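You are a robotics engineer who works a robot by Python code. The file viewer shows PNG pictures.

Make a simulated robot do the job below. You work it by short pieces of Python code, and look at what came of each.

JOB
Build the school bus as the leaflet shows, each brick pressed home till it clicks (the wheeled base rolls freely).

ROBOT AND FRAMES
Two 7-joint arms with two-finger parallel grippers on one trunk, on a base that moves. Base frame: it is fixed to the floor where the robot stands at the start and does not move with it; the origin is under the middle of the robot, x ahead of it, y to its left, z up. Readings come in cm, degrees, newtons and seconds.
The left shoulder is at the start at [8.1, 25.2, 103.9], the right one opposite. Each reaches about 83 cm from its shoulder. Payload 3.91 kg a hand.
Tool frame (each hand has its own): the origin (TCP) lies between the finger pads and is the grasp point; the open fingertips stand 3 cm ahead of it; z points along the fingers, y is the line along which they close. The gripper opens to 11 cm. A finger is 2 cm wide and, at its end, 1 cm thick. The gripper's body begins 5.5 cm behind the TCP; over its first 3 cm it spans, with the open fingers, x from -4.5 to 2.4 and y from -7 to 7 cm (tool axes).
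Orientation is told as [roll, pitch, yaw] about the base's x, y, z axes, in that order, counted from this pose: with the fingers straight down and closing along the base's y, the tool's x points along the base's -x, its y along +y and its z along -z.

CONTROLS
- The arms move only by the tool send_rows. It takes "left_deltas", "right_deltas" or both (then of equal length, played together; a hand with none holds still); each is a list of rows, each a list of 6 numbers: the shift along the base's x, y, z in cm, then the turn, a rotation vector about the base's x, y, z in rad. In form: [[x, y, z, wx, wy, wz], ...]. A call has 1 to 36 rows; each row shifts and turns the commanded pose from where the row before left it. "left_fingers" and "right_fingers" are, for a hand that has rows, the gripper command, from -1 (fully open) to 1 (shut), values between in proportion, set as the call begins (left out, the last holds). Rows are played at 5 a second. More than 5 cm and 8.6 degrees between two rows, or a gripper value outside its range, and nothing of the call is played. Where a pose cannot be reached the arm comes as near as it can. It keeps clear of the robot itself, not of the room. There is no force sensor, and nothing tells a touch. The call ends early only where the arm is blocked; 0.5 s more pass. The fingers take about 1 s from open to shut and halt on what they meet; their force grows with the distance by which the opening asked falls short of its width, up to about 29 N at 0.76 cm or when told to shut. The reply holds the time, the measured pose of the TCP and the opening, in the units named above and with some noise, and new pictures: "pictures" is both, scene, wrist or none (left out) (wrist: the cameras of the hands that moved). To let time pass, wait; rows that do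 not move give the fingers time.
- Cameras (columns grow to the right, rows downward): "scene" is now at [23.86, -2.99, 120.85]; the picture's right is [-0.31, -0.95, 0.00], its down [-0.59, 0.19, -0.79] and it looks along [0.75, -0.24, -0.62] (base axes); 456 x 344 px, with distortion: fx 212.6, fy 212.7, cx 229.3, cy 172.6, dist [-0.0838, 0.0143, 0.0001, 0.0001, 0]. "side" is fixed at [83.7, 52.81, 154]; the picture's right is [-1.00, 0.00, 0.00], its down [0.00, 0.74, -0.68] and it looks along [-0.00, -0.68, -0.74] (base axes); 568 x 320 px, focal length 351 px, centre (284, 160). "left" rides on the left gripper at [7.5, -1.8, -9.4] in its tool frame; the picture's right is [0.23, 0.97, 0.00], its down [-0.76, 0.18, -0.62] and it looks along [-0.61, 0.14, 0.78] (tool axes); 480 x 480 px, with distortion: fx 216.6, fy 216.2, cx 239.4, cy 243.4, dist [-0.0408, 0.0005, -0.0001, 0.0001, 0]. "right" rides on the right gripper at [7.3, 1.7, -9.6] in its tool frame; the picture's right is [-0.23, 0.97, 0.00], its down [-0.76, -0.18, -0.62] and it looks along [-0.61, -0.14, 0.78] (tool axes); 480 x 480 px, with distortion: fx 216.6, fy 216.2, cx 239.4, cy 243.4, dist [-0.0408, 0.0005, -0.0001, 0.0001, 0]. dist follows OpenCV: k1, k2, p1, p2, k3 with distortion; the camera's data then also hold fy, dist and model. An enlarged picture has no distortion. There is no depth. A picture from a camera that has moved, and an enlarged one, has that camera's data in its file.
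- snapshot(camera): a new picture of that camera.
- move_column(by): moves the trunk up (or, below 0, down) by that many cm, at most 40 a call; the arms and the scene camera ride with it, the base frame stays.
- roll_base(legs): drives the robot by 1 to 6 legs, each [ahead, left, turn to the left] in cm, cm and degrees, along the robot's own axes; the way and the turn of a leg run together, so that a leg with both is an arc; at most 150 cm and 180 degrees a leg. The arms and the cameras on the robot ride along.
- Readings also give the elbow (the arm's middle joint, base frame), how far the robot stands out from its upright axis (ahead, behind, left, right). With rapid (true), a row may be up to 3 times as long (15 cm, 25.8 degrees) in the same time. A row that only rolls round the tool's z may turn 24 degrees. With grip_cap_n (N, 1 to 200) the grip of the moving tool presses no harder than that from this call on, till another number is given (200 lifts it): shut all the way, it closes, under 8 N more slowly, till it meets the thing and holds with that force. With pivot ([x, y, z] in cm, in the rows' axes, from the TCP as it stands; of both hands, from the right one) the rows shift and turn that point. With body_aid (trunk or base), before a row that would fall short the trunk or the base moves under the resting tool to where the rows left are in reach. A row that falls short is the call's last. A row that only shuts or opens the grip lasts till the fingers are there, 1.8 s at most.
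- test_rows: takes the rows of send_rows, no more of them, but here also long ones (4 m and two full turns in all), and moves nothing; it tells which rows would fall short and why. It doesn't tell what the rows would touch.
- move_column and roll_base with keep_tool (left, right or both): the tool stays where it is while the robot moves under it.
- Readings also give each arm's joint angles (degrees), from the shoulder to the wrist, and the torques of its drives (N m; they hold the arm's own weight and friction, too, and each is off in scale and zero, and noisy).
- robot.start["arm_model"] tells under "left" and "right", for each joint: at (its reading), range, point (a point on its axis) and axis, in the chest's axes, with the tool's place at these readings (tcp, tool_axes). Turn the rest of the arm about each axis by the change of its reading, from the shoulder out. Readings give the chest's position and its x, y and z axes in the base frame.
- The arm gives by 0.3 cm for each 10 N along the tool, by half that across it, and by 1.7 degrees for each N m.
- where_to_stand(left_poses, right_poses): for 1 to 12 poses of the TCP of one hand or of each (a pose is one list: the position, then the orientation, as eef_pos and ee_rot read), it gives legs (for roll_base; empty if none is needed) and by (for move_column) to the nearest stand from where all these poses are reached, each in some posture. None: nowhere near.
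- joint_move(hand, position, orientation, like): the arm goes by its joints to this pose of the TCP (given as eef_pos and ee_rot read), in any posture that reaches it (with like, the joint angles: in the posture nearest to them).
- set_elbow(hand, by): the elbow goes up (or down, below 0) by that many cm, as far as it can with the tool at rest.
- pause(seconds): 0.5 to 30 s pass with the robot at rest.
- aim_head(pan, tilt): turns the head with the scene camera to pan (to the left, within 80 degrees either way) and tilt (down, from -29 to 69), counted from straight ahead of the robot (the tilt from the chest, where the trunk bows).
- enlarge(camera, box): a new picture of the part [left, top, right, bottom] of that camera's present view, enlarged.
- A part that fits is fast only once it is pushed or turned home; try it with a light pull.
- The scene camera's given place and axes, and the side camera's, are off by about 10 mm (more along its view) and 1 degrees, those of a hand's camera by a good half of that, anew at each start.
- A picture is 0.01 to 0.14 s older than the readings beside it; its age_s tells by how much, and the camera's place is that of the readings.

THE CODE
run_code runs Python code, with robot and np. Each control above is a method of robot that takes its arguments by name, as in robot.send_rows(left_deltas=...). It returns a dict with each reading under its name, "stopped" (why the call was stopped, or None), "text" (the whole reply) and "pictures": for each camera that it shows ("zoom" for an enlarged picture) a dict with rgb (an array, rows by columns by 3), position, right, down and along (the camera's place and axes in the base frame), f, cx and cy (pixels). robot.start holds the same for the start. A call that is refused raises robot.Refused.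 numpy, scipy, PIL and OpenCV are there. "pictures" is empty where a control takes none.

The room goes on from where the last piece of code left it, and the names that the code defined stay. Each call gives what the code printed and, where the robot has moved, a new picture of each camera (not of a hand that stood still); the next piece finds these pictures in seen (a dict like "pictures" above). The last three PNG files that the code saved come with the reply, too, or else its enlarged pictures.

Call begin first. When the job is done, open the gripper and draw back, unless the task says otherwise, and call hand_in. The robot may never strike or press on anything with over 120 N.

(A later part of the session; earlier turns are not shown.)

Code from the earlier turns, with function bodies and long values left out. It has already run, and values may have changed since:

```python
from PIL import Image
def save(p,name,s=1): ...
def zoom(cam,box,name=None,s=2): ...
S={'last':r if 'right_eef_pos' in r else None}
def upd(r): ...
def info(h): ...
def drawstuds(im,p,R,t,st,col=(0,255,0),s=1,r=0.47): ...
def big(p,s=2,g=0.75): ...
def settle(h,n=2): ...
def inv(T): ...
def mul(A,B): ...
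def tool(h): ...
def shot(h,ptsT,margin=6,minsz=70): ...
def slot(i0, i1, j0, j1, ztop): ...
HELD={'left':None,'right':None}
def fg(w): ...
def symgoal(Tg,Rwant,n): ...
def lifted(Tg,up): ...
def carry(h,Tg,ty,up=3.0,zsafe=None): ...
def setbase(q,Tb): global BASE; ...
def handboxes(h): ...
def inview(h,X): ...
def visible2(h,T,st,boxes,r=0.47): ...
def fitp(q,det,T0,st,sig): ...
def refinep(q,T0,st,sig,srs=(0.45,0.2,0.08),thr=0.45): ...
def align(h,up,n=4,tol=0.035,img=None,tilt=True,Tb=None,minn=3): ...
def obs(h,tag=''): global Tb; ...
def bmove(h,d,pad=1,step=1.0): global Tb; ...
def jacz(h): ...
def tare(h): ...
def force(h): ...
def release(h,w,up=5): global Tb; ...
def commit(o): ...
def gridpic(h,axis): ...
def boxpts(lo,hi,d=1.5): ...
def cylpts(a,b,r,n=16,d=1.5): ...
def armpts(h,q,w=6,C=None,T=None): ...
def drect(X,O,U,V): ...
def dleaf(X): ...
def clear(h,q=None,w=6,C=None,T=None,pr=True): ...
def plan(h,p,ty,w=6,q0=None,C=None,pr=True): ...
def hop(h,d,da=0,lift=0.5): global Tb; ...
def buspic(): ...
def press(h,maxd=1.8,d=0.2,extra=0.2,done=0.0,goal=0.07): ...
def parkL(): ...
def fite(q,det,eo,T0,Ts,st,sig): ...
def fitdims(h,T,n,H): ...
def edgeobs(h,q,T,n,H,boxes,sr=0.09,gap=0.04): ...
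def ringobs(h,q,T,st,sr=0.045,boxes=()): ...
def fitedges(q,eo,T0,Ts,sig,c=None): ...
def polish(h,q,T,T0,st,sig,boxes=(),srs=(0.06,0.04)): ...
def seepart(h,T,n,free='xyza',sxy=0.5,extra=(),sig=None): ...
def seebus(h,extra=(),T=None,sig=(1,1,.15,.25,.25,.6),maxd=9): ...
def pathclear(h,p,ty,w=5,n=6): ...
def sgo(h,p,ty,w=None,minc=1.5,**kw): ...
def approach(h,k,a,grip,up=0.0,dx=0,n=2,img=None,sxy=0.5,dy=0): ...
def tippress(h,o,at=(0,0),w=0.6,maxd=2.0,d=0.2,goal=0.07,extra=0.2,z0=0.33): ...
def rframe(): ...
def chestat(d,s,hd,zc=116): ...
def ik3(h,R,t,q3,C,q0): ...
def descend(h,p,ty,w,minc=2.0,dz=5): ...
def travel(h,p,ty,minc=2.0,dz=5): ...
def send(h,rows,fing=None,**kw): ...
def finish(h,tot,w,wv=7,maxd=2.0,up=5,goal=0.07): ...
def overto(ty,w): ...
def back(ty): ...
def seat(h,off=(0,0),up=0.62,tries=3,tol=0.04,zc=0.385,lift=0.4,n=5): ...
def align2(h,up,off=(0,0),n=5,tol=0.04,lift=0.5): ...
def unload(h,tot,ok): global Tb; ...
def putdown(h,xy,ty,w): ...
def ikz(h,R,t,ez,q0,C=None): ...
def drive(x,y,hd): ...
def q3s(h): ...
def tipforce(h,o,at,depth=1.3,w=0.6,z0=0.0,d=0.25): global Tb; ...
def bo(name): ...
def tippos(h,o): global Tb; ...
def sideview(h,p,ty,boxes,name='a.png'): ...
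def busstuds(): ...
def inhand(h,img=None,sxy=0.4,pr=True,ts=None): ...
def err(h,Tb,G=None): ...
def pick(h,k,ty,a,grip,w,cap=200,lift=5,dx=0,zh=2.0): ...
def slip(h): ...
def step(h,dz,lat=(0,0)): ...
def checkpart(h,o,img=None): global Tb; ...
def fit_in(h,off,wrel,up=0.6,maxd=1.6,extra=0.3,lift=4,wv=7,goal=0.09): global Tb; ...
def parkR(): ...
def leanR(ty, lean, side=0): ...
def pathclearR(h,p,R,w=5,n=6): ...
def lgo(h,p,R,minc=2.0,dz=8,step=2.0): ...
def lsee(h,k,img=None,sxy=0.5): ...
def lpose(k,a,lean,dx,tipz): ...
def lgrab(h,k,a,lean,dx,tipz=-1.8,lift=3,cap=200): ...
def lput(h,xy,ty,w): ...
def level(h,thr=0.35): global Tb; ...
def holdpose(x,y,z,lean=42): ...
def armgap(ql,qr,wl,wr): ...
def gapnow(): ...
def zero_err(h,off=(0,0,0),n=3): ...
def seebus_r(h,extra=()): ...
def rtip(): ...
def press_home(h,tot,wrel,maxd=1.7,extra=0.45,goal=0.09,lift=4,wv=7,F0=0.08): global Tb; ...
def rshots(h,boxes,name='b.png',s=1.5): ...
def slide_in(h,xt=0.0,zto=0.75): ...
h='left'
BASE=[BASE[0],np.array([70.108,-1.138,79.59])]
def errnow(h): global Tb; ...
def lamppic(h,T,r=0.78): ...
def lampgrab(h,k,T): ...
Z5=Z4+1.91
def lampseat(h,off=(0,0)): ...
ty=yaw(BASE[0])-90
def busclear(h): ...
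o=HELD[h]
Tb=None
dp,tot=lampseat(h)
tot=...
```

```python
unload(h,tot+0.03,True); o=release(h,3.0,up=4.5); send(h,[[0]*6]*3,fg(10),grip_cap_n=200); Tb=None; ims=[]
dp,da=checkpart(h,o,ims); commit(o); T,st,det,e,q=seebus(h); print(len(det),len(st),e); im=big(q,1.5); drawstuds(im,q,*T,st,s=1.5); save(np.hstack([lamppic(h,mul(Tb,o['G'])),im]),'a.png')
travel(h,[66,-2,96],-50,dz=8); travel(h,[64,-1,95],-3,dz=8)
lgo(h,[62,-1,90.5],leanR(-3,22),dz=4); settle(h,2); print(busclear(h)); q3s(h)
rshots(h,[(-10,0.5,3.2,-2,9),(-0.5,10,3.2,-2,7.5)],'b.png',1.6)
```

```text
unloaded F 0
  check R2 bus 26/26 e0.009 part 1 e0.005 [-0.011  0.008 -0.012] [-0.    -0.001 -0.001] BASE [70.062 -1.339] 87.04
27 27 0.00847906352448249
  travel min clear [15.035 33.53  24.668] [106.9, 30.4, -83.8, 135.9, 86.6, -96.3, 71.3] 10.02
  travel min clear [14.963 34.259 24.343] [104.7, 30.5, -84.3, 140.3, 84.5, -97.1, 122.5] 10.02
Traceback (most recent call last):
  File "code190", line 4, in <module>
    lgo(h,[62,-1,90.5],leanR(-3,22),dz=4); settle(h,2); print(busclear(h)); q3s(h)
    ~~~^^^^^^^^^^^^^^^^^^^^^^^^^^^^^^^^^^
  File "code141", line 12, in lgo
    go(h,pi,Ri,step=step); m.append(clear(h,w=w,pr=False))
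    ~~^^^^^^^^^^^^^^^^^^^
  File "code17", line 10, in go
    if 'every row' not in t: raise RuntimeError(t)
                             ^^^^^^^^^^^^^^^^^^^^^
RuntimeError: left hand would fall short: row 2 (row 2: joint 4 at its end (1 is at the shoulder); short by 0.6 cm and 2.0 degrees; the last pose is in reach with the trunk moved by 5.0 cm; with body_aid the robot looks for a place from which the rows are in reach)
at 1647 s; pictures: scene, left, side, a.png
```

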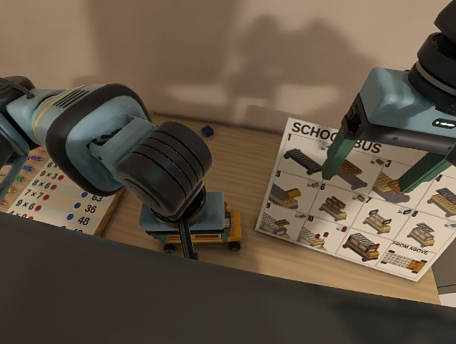

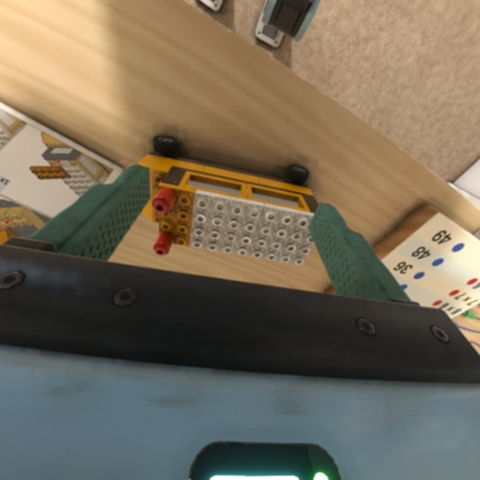

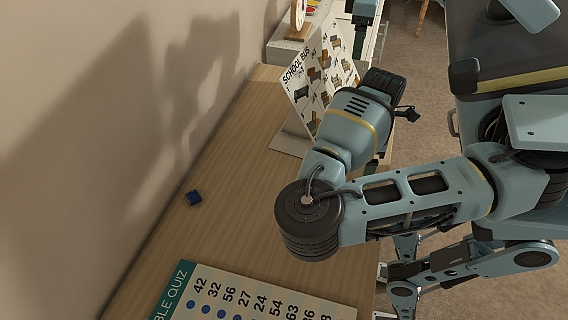

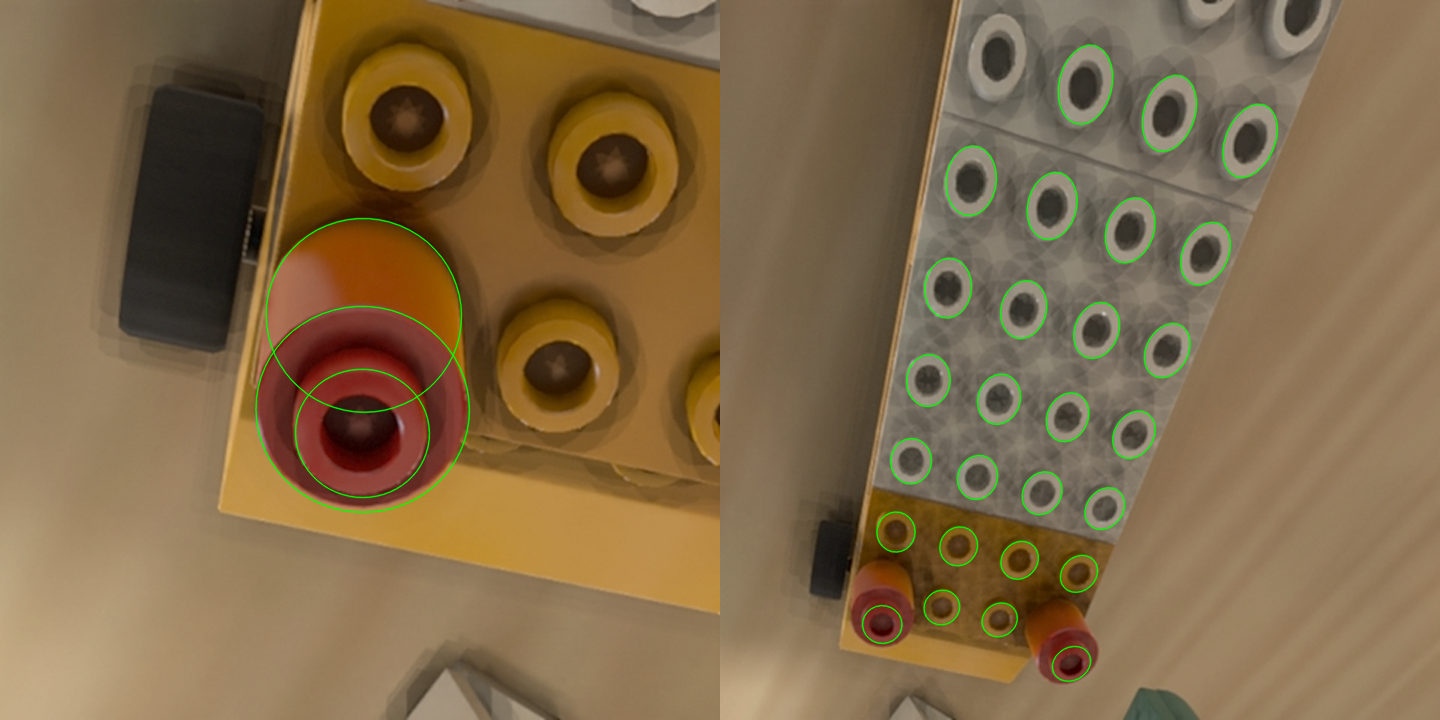

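```python
send(h,[[0]*6]*2,fg(11)); travel(h,[62.5,-1,92],-3,dz=4); settle(h,2); print(busclear(h))
rshots(h,[(-10,0.5,3.2,-2,9),(-0.5,10,3.2,-2,7.5)],'a.png',1.6)
travel(h,[66,-1,97],-30,dz=8); travel(h,[80,2,97],-110,dz=8)
print(plan(h,[82,0,90],-178,11)[0])
travel(h,[82,1,95],-178,dz=8); travel(h,[81,-0.5,89],-178,dz=4); settle(h,2); print(busclear(h))
rshots(h,[(-0.5,10,-3.2,-2,7.5),(-10,0.5,-3.2,-2,9)],'b.png',1.6)
```

```text
travel min clear [14.068 34.117 21.306] [101.0, 29.8, -88.4, 141.3, 78.1, -96.0, 123.7] 10.99
{'fing': 4.0, 'body': 11.1, 'cam': 16.9, 'wrist': 19.8, 'fore': 17.5, 'elbow': 21.1, 'upper': 23.3}
  travel min clear [16.522 34.828 26.064] [107.3, 32.1, -82.4, 137.5, 88.2, -97.4, 91.0] 10.99
  travel min clear [17.119 25.735 26.19 ] [108.6, 43.5, -81.7, 118.3, 87.8, -95.3, -19.1] 10.99
[82, 0, 90] -178 ik err 0.0  clear leaf 11.8 fing wall 20.2 cam table 19.5 body [105.  39. -89. 111.  81. -87. -90.]
(np.float64(11.848363293405678), np.float64(20.245921872618908), np.float64(19.450028579041486))
  travel min clear [12.801 20.523 24.331] [107.8, 41.2, -84.7, 113.0, 85.7, -92.5, -90.0] 10.99
  travel min clear [10.763 20.786 18.338] [101.8, 38.3, -88.0, 111.5, 78.6, -88.0, -88.7] 10.99
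{'fing': 6.1, 'body': 9.2, 'cam': 16.9, 'wrist': 18.3, 'fore': 16.8, 'elbow': 24.7, 'upper': 26.1}
at 1661 s; pictures: scene, left, side, a.png, b.png
```

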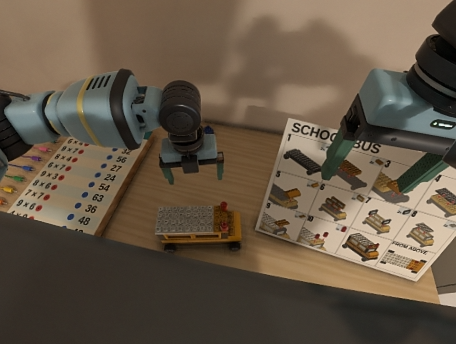

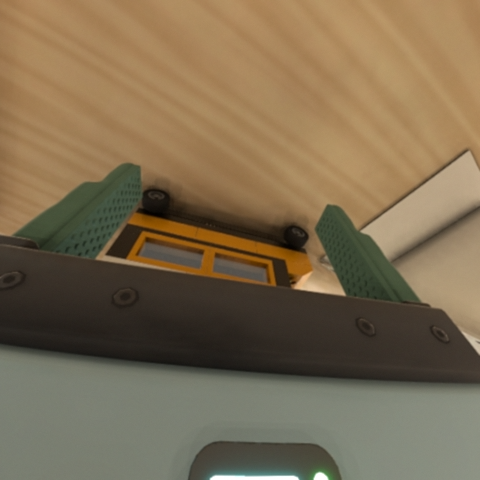

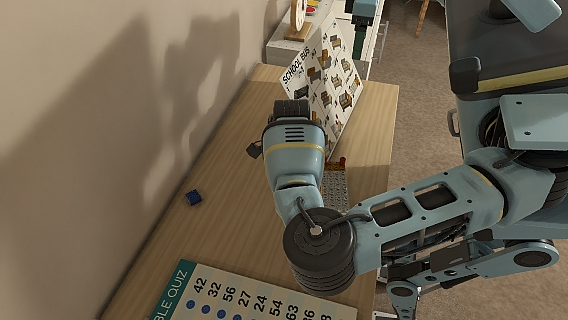

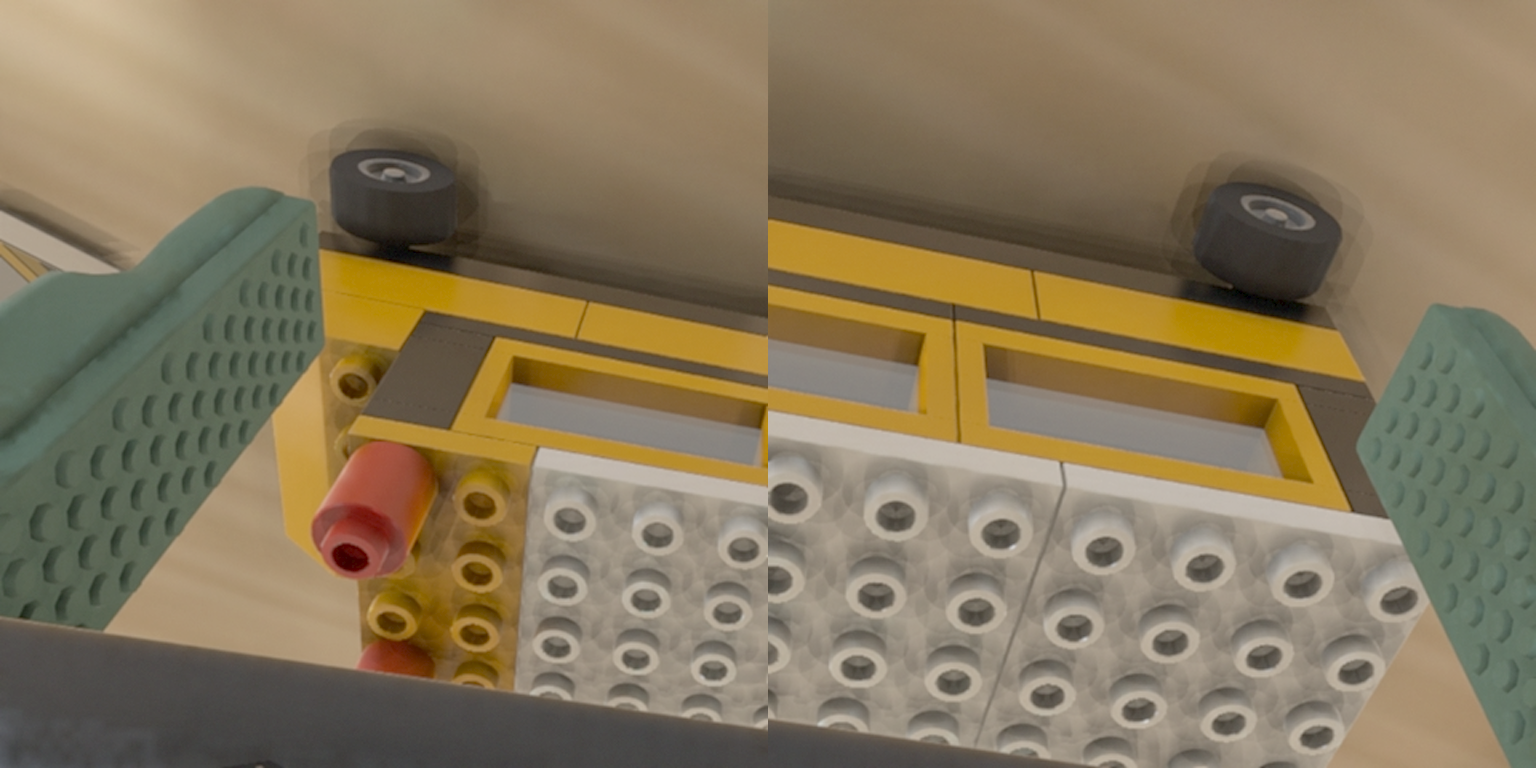

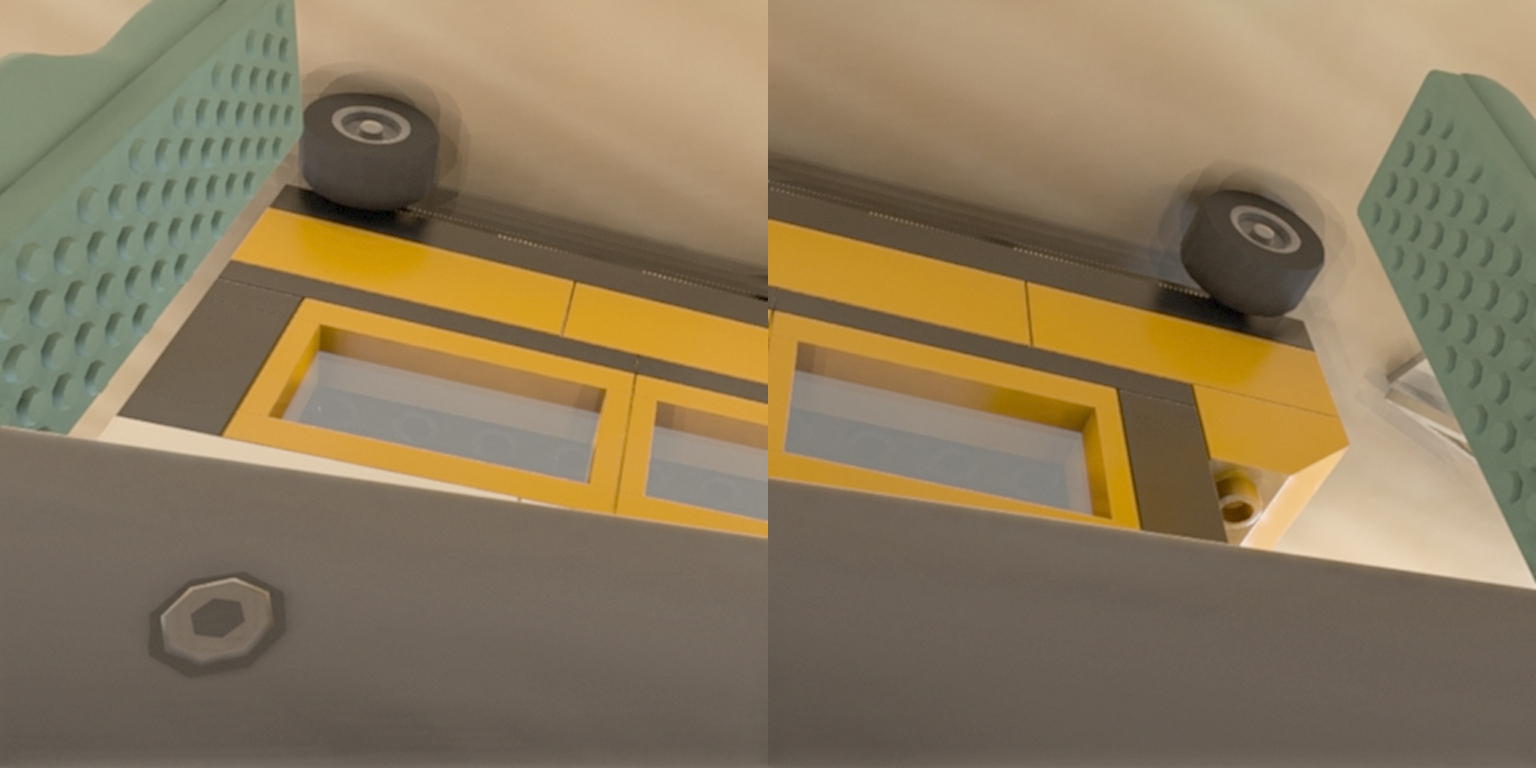

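```python
travel(h,[78,-4,92],-178,dz=4); settle(h,2); print(busclear(h))
T=mul(inv(tool(h)),BASE); q=shot(h,T[1]+np.array([[x,-3.2,z] for x in (-10,3) for z in (0,9.5)])@T[0].T); im1=big(q,1.6,0.6)
travel(h,[80,6,99],-130,dz=8); travel(h,[73,20,102],-70,dz=8); settle(h,2)
z=zoom('scene',[145,170,255,280]); im2=np.array(Image.fromarray(z['rgb']).resize(im1.shape[:2][::-1],Image.LANCZOS)); save(np.hstack([im1,im2]),'a.png')
ims=[]
for box in ([205,205,285,285],[135,205,215,285],[60,205,140,285]):
    z=zoom('right',box); ims.append(np.array(Image.fromarray(z['rgb']).rotate(180).resize((520,520),Image.LANCZOS)))
save(np.hstack(ims),'b.png')
ims=[]
for box in ([310,135,375,200],[360,150,425,215]):
    z=zoom('scene',box); ims.append(np.array(Image.fromarray(z['rgb']).resize((720,720),Image.LANCZOS)))
save(np.hstack(ims),'c.png')
```

```text
travel min clear [ 6.635 21.968 19.789] [105.0, 32.6, -87.2, 114.1, 81.0, -91.0, -80.7] 10.99
{'fing': 4.1, 'body': 11.0, 'cam': 17.0, 'wrist': 20.6, 'fore': 18.8, 'elbow': 23.8, 'upper': 25.6}
  travel min clear [13.208 25.812 25.029] [110.9, 49.9, -80.5, 121.2, 91.5, -97.2, -42.6] 10.99
  travel min clear [26.806 30.427 29.452] [111.6, 80.6, -73.3, 140.8, 100.5, -99.1, 7.0] 10.99
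at 1670 s; pictures: scene, left, side, a.png, b.png, c.png
```

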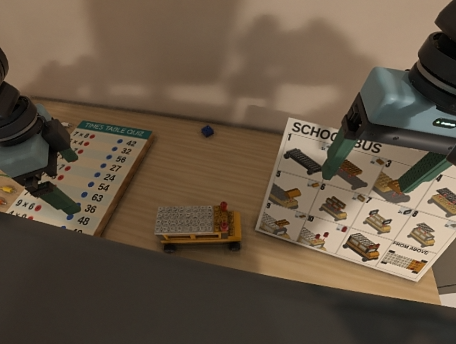

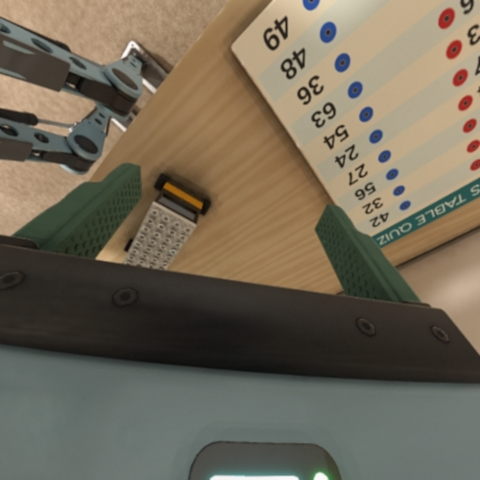

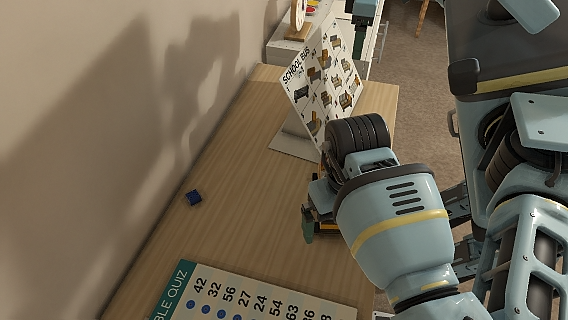

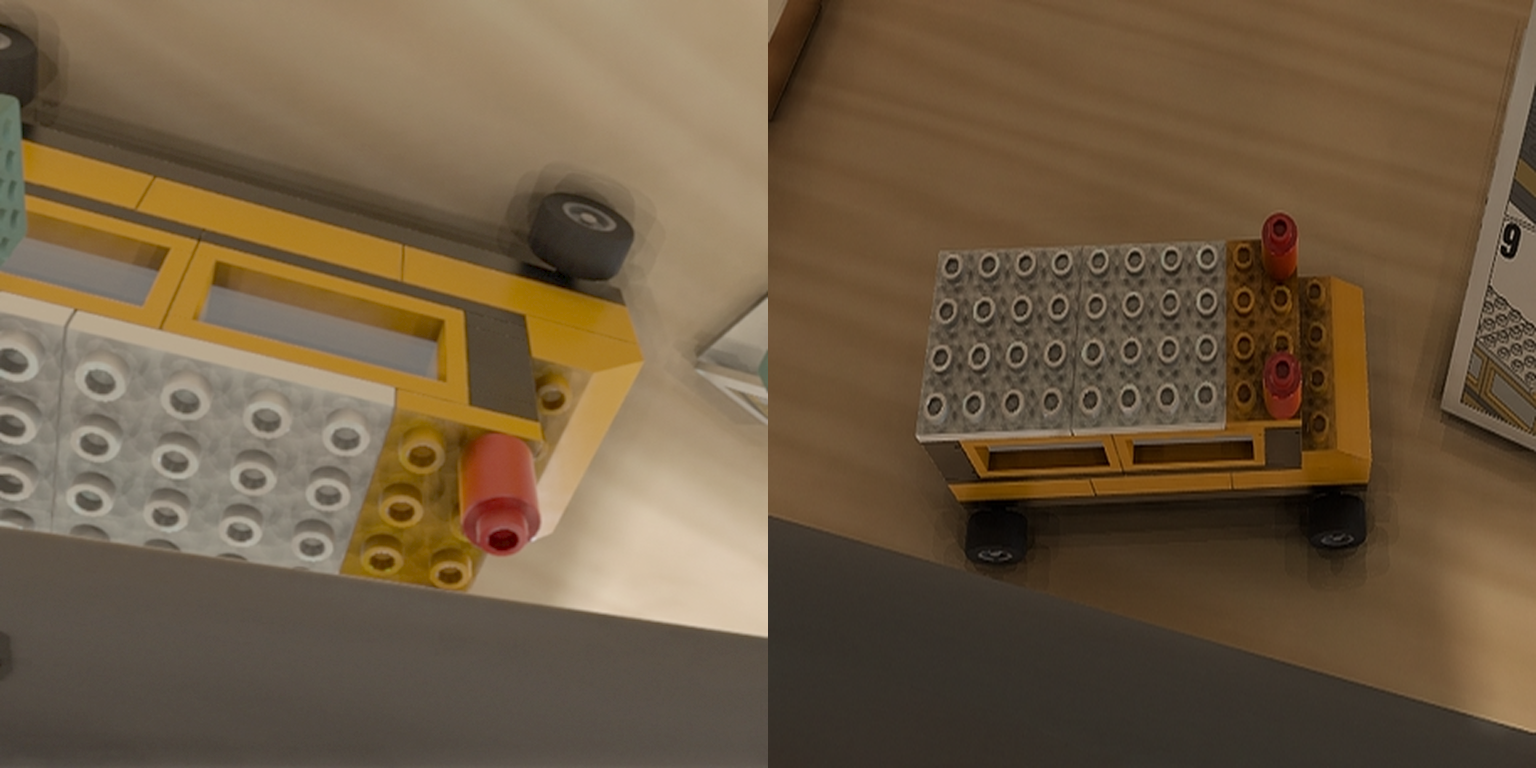

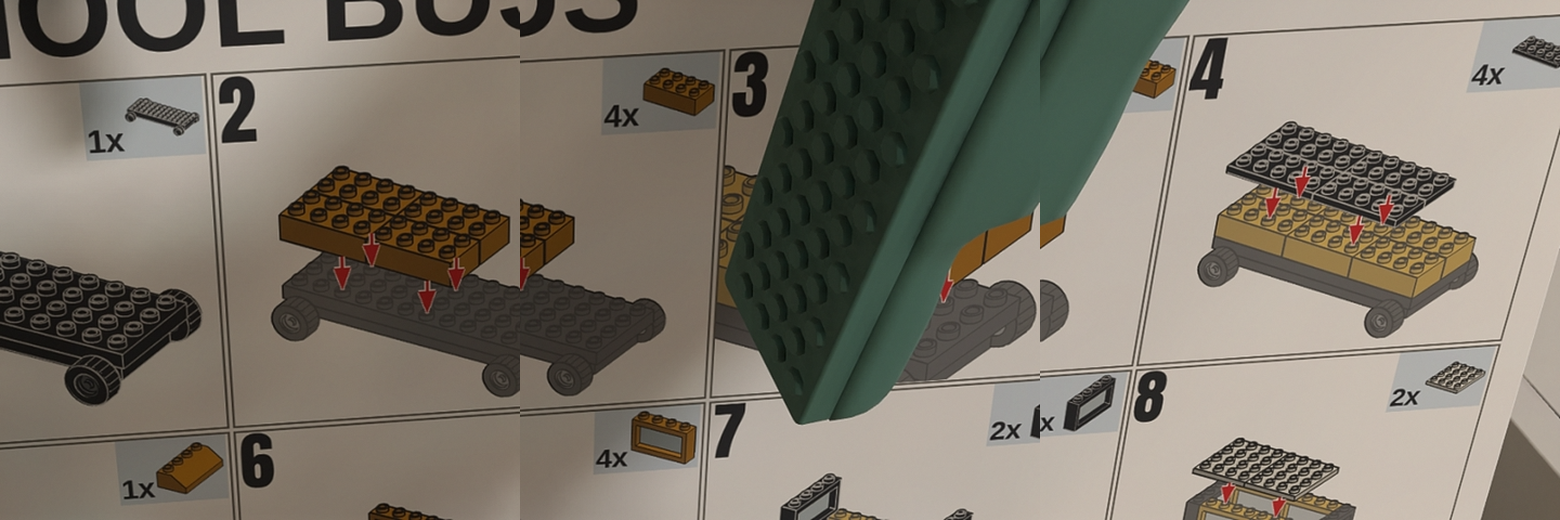

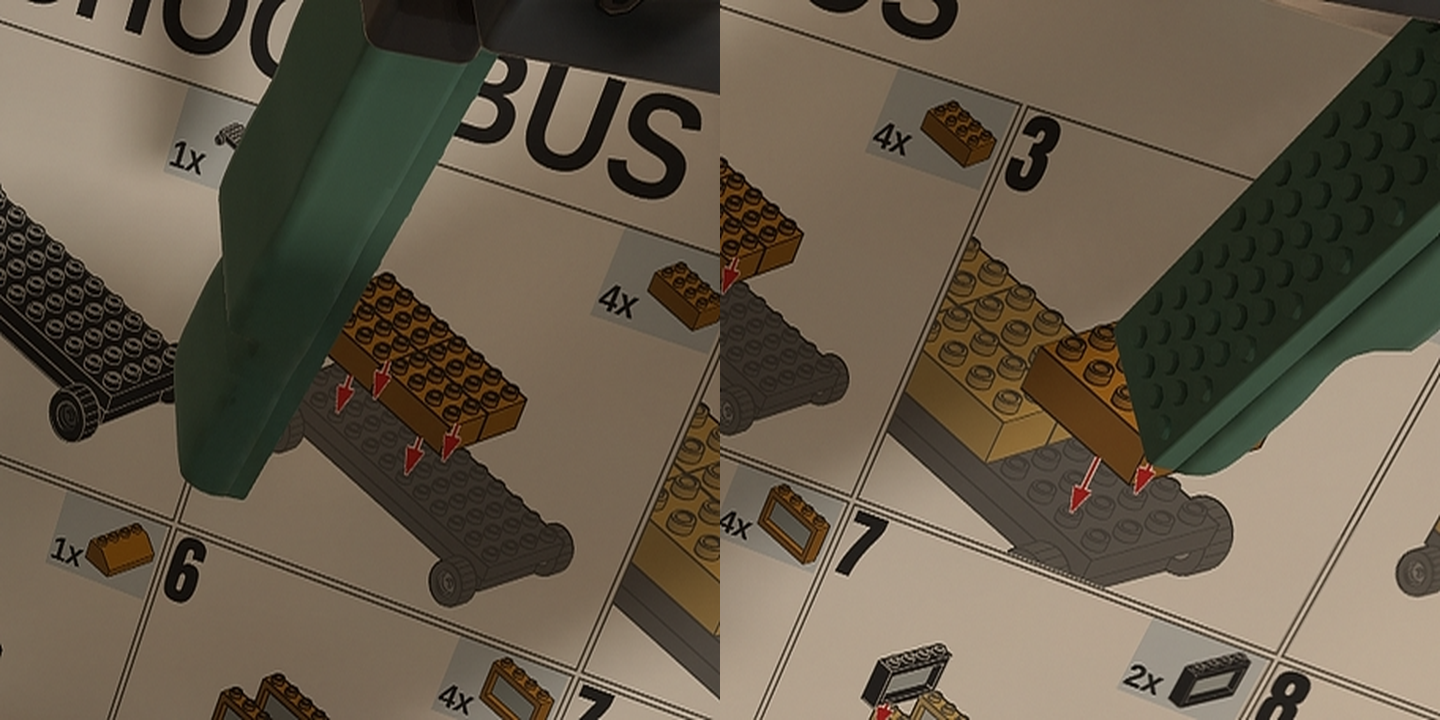

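```python
send('right',[[0]*6]*2,-1); send('left',[[0]*6]*2,-1)
r=upd(robot.roll_base(legs=[[-12,0,0]])); print(r['stopped']); a=zoom('scene',[130,110,290,270])
r=upd(robot.pause(seconds=3)); b_=zoom('scene',[130,110,290,270])
save(np.hstack([a['rgb'],b_['rgb']]),'a.png',1.5); info('left'); info('right')
```

```text
None
left pos [61.53, 23.56, 102.13] rot [-0.1, 0.3, -70.5] w 10.99 q [111.6, 80.7, -73.3, 140.8, 100.4, -99.1, 6.9] elb [51.77, 52.39, 115.84] stopped None
right pos [52.08, -21.32, 111.96] rot [-0.1, 0.1, -16.3] w 10.94 q [127.6, 36.6, -73.2, 124.6, -67.2, 103.6, -87.8] elb [42.37, -49.38, 122.71] stopped None
at 1676 s; pictures: scene, right, left, side, a.png
```

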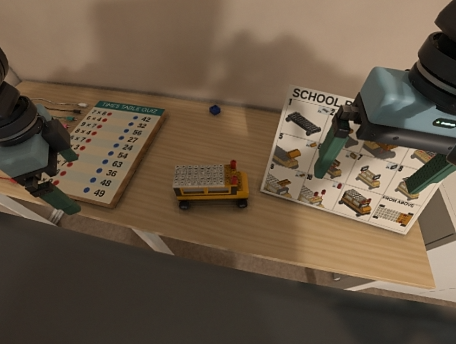

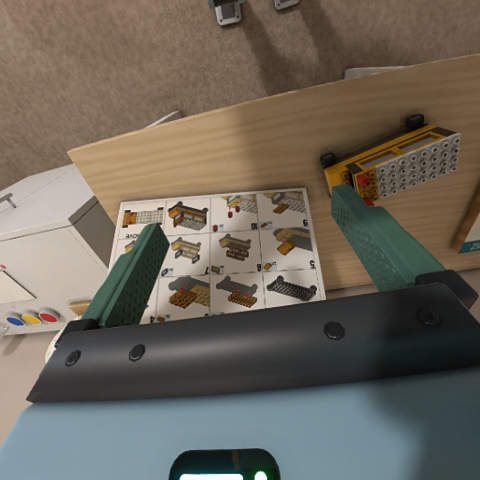

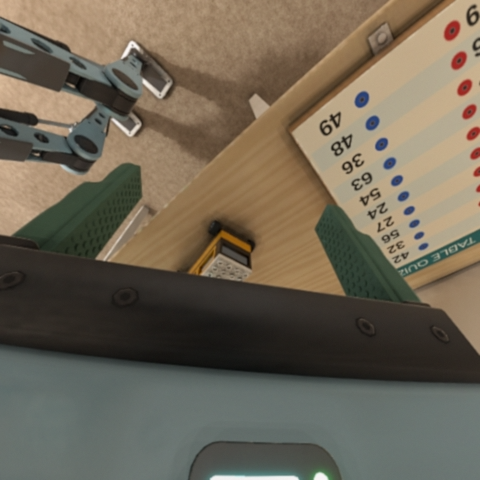

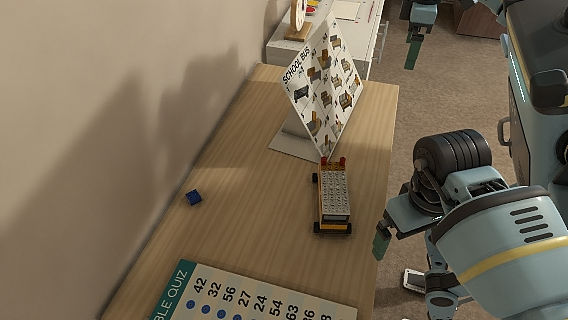

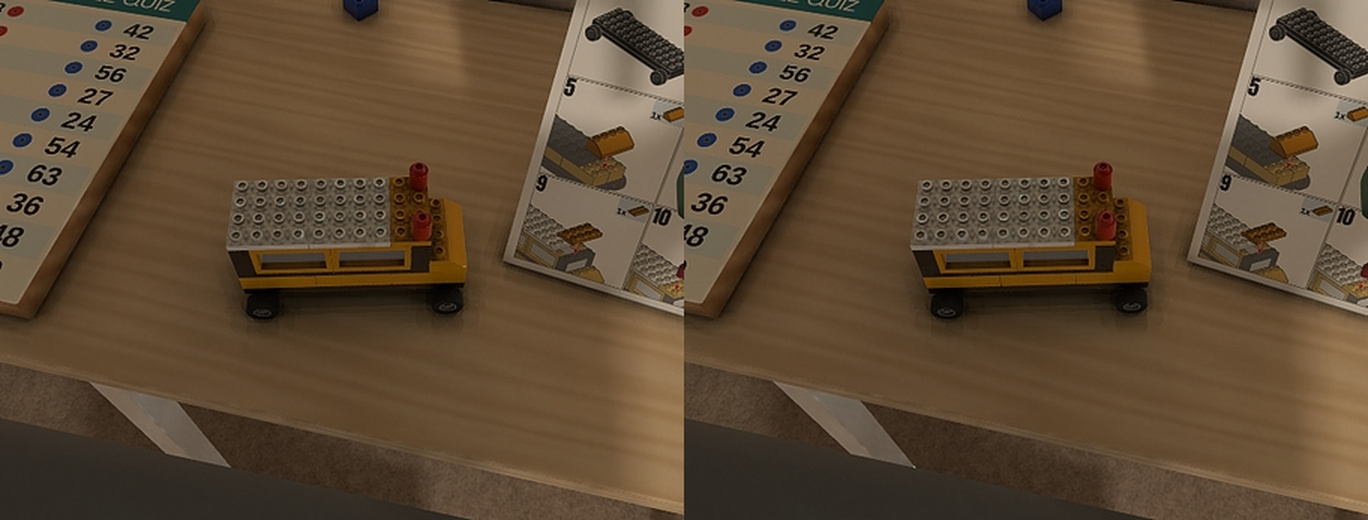

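Request:
hand_in()

```text
Handed in.
```

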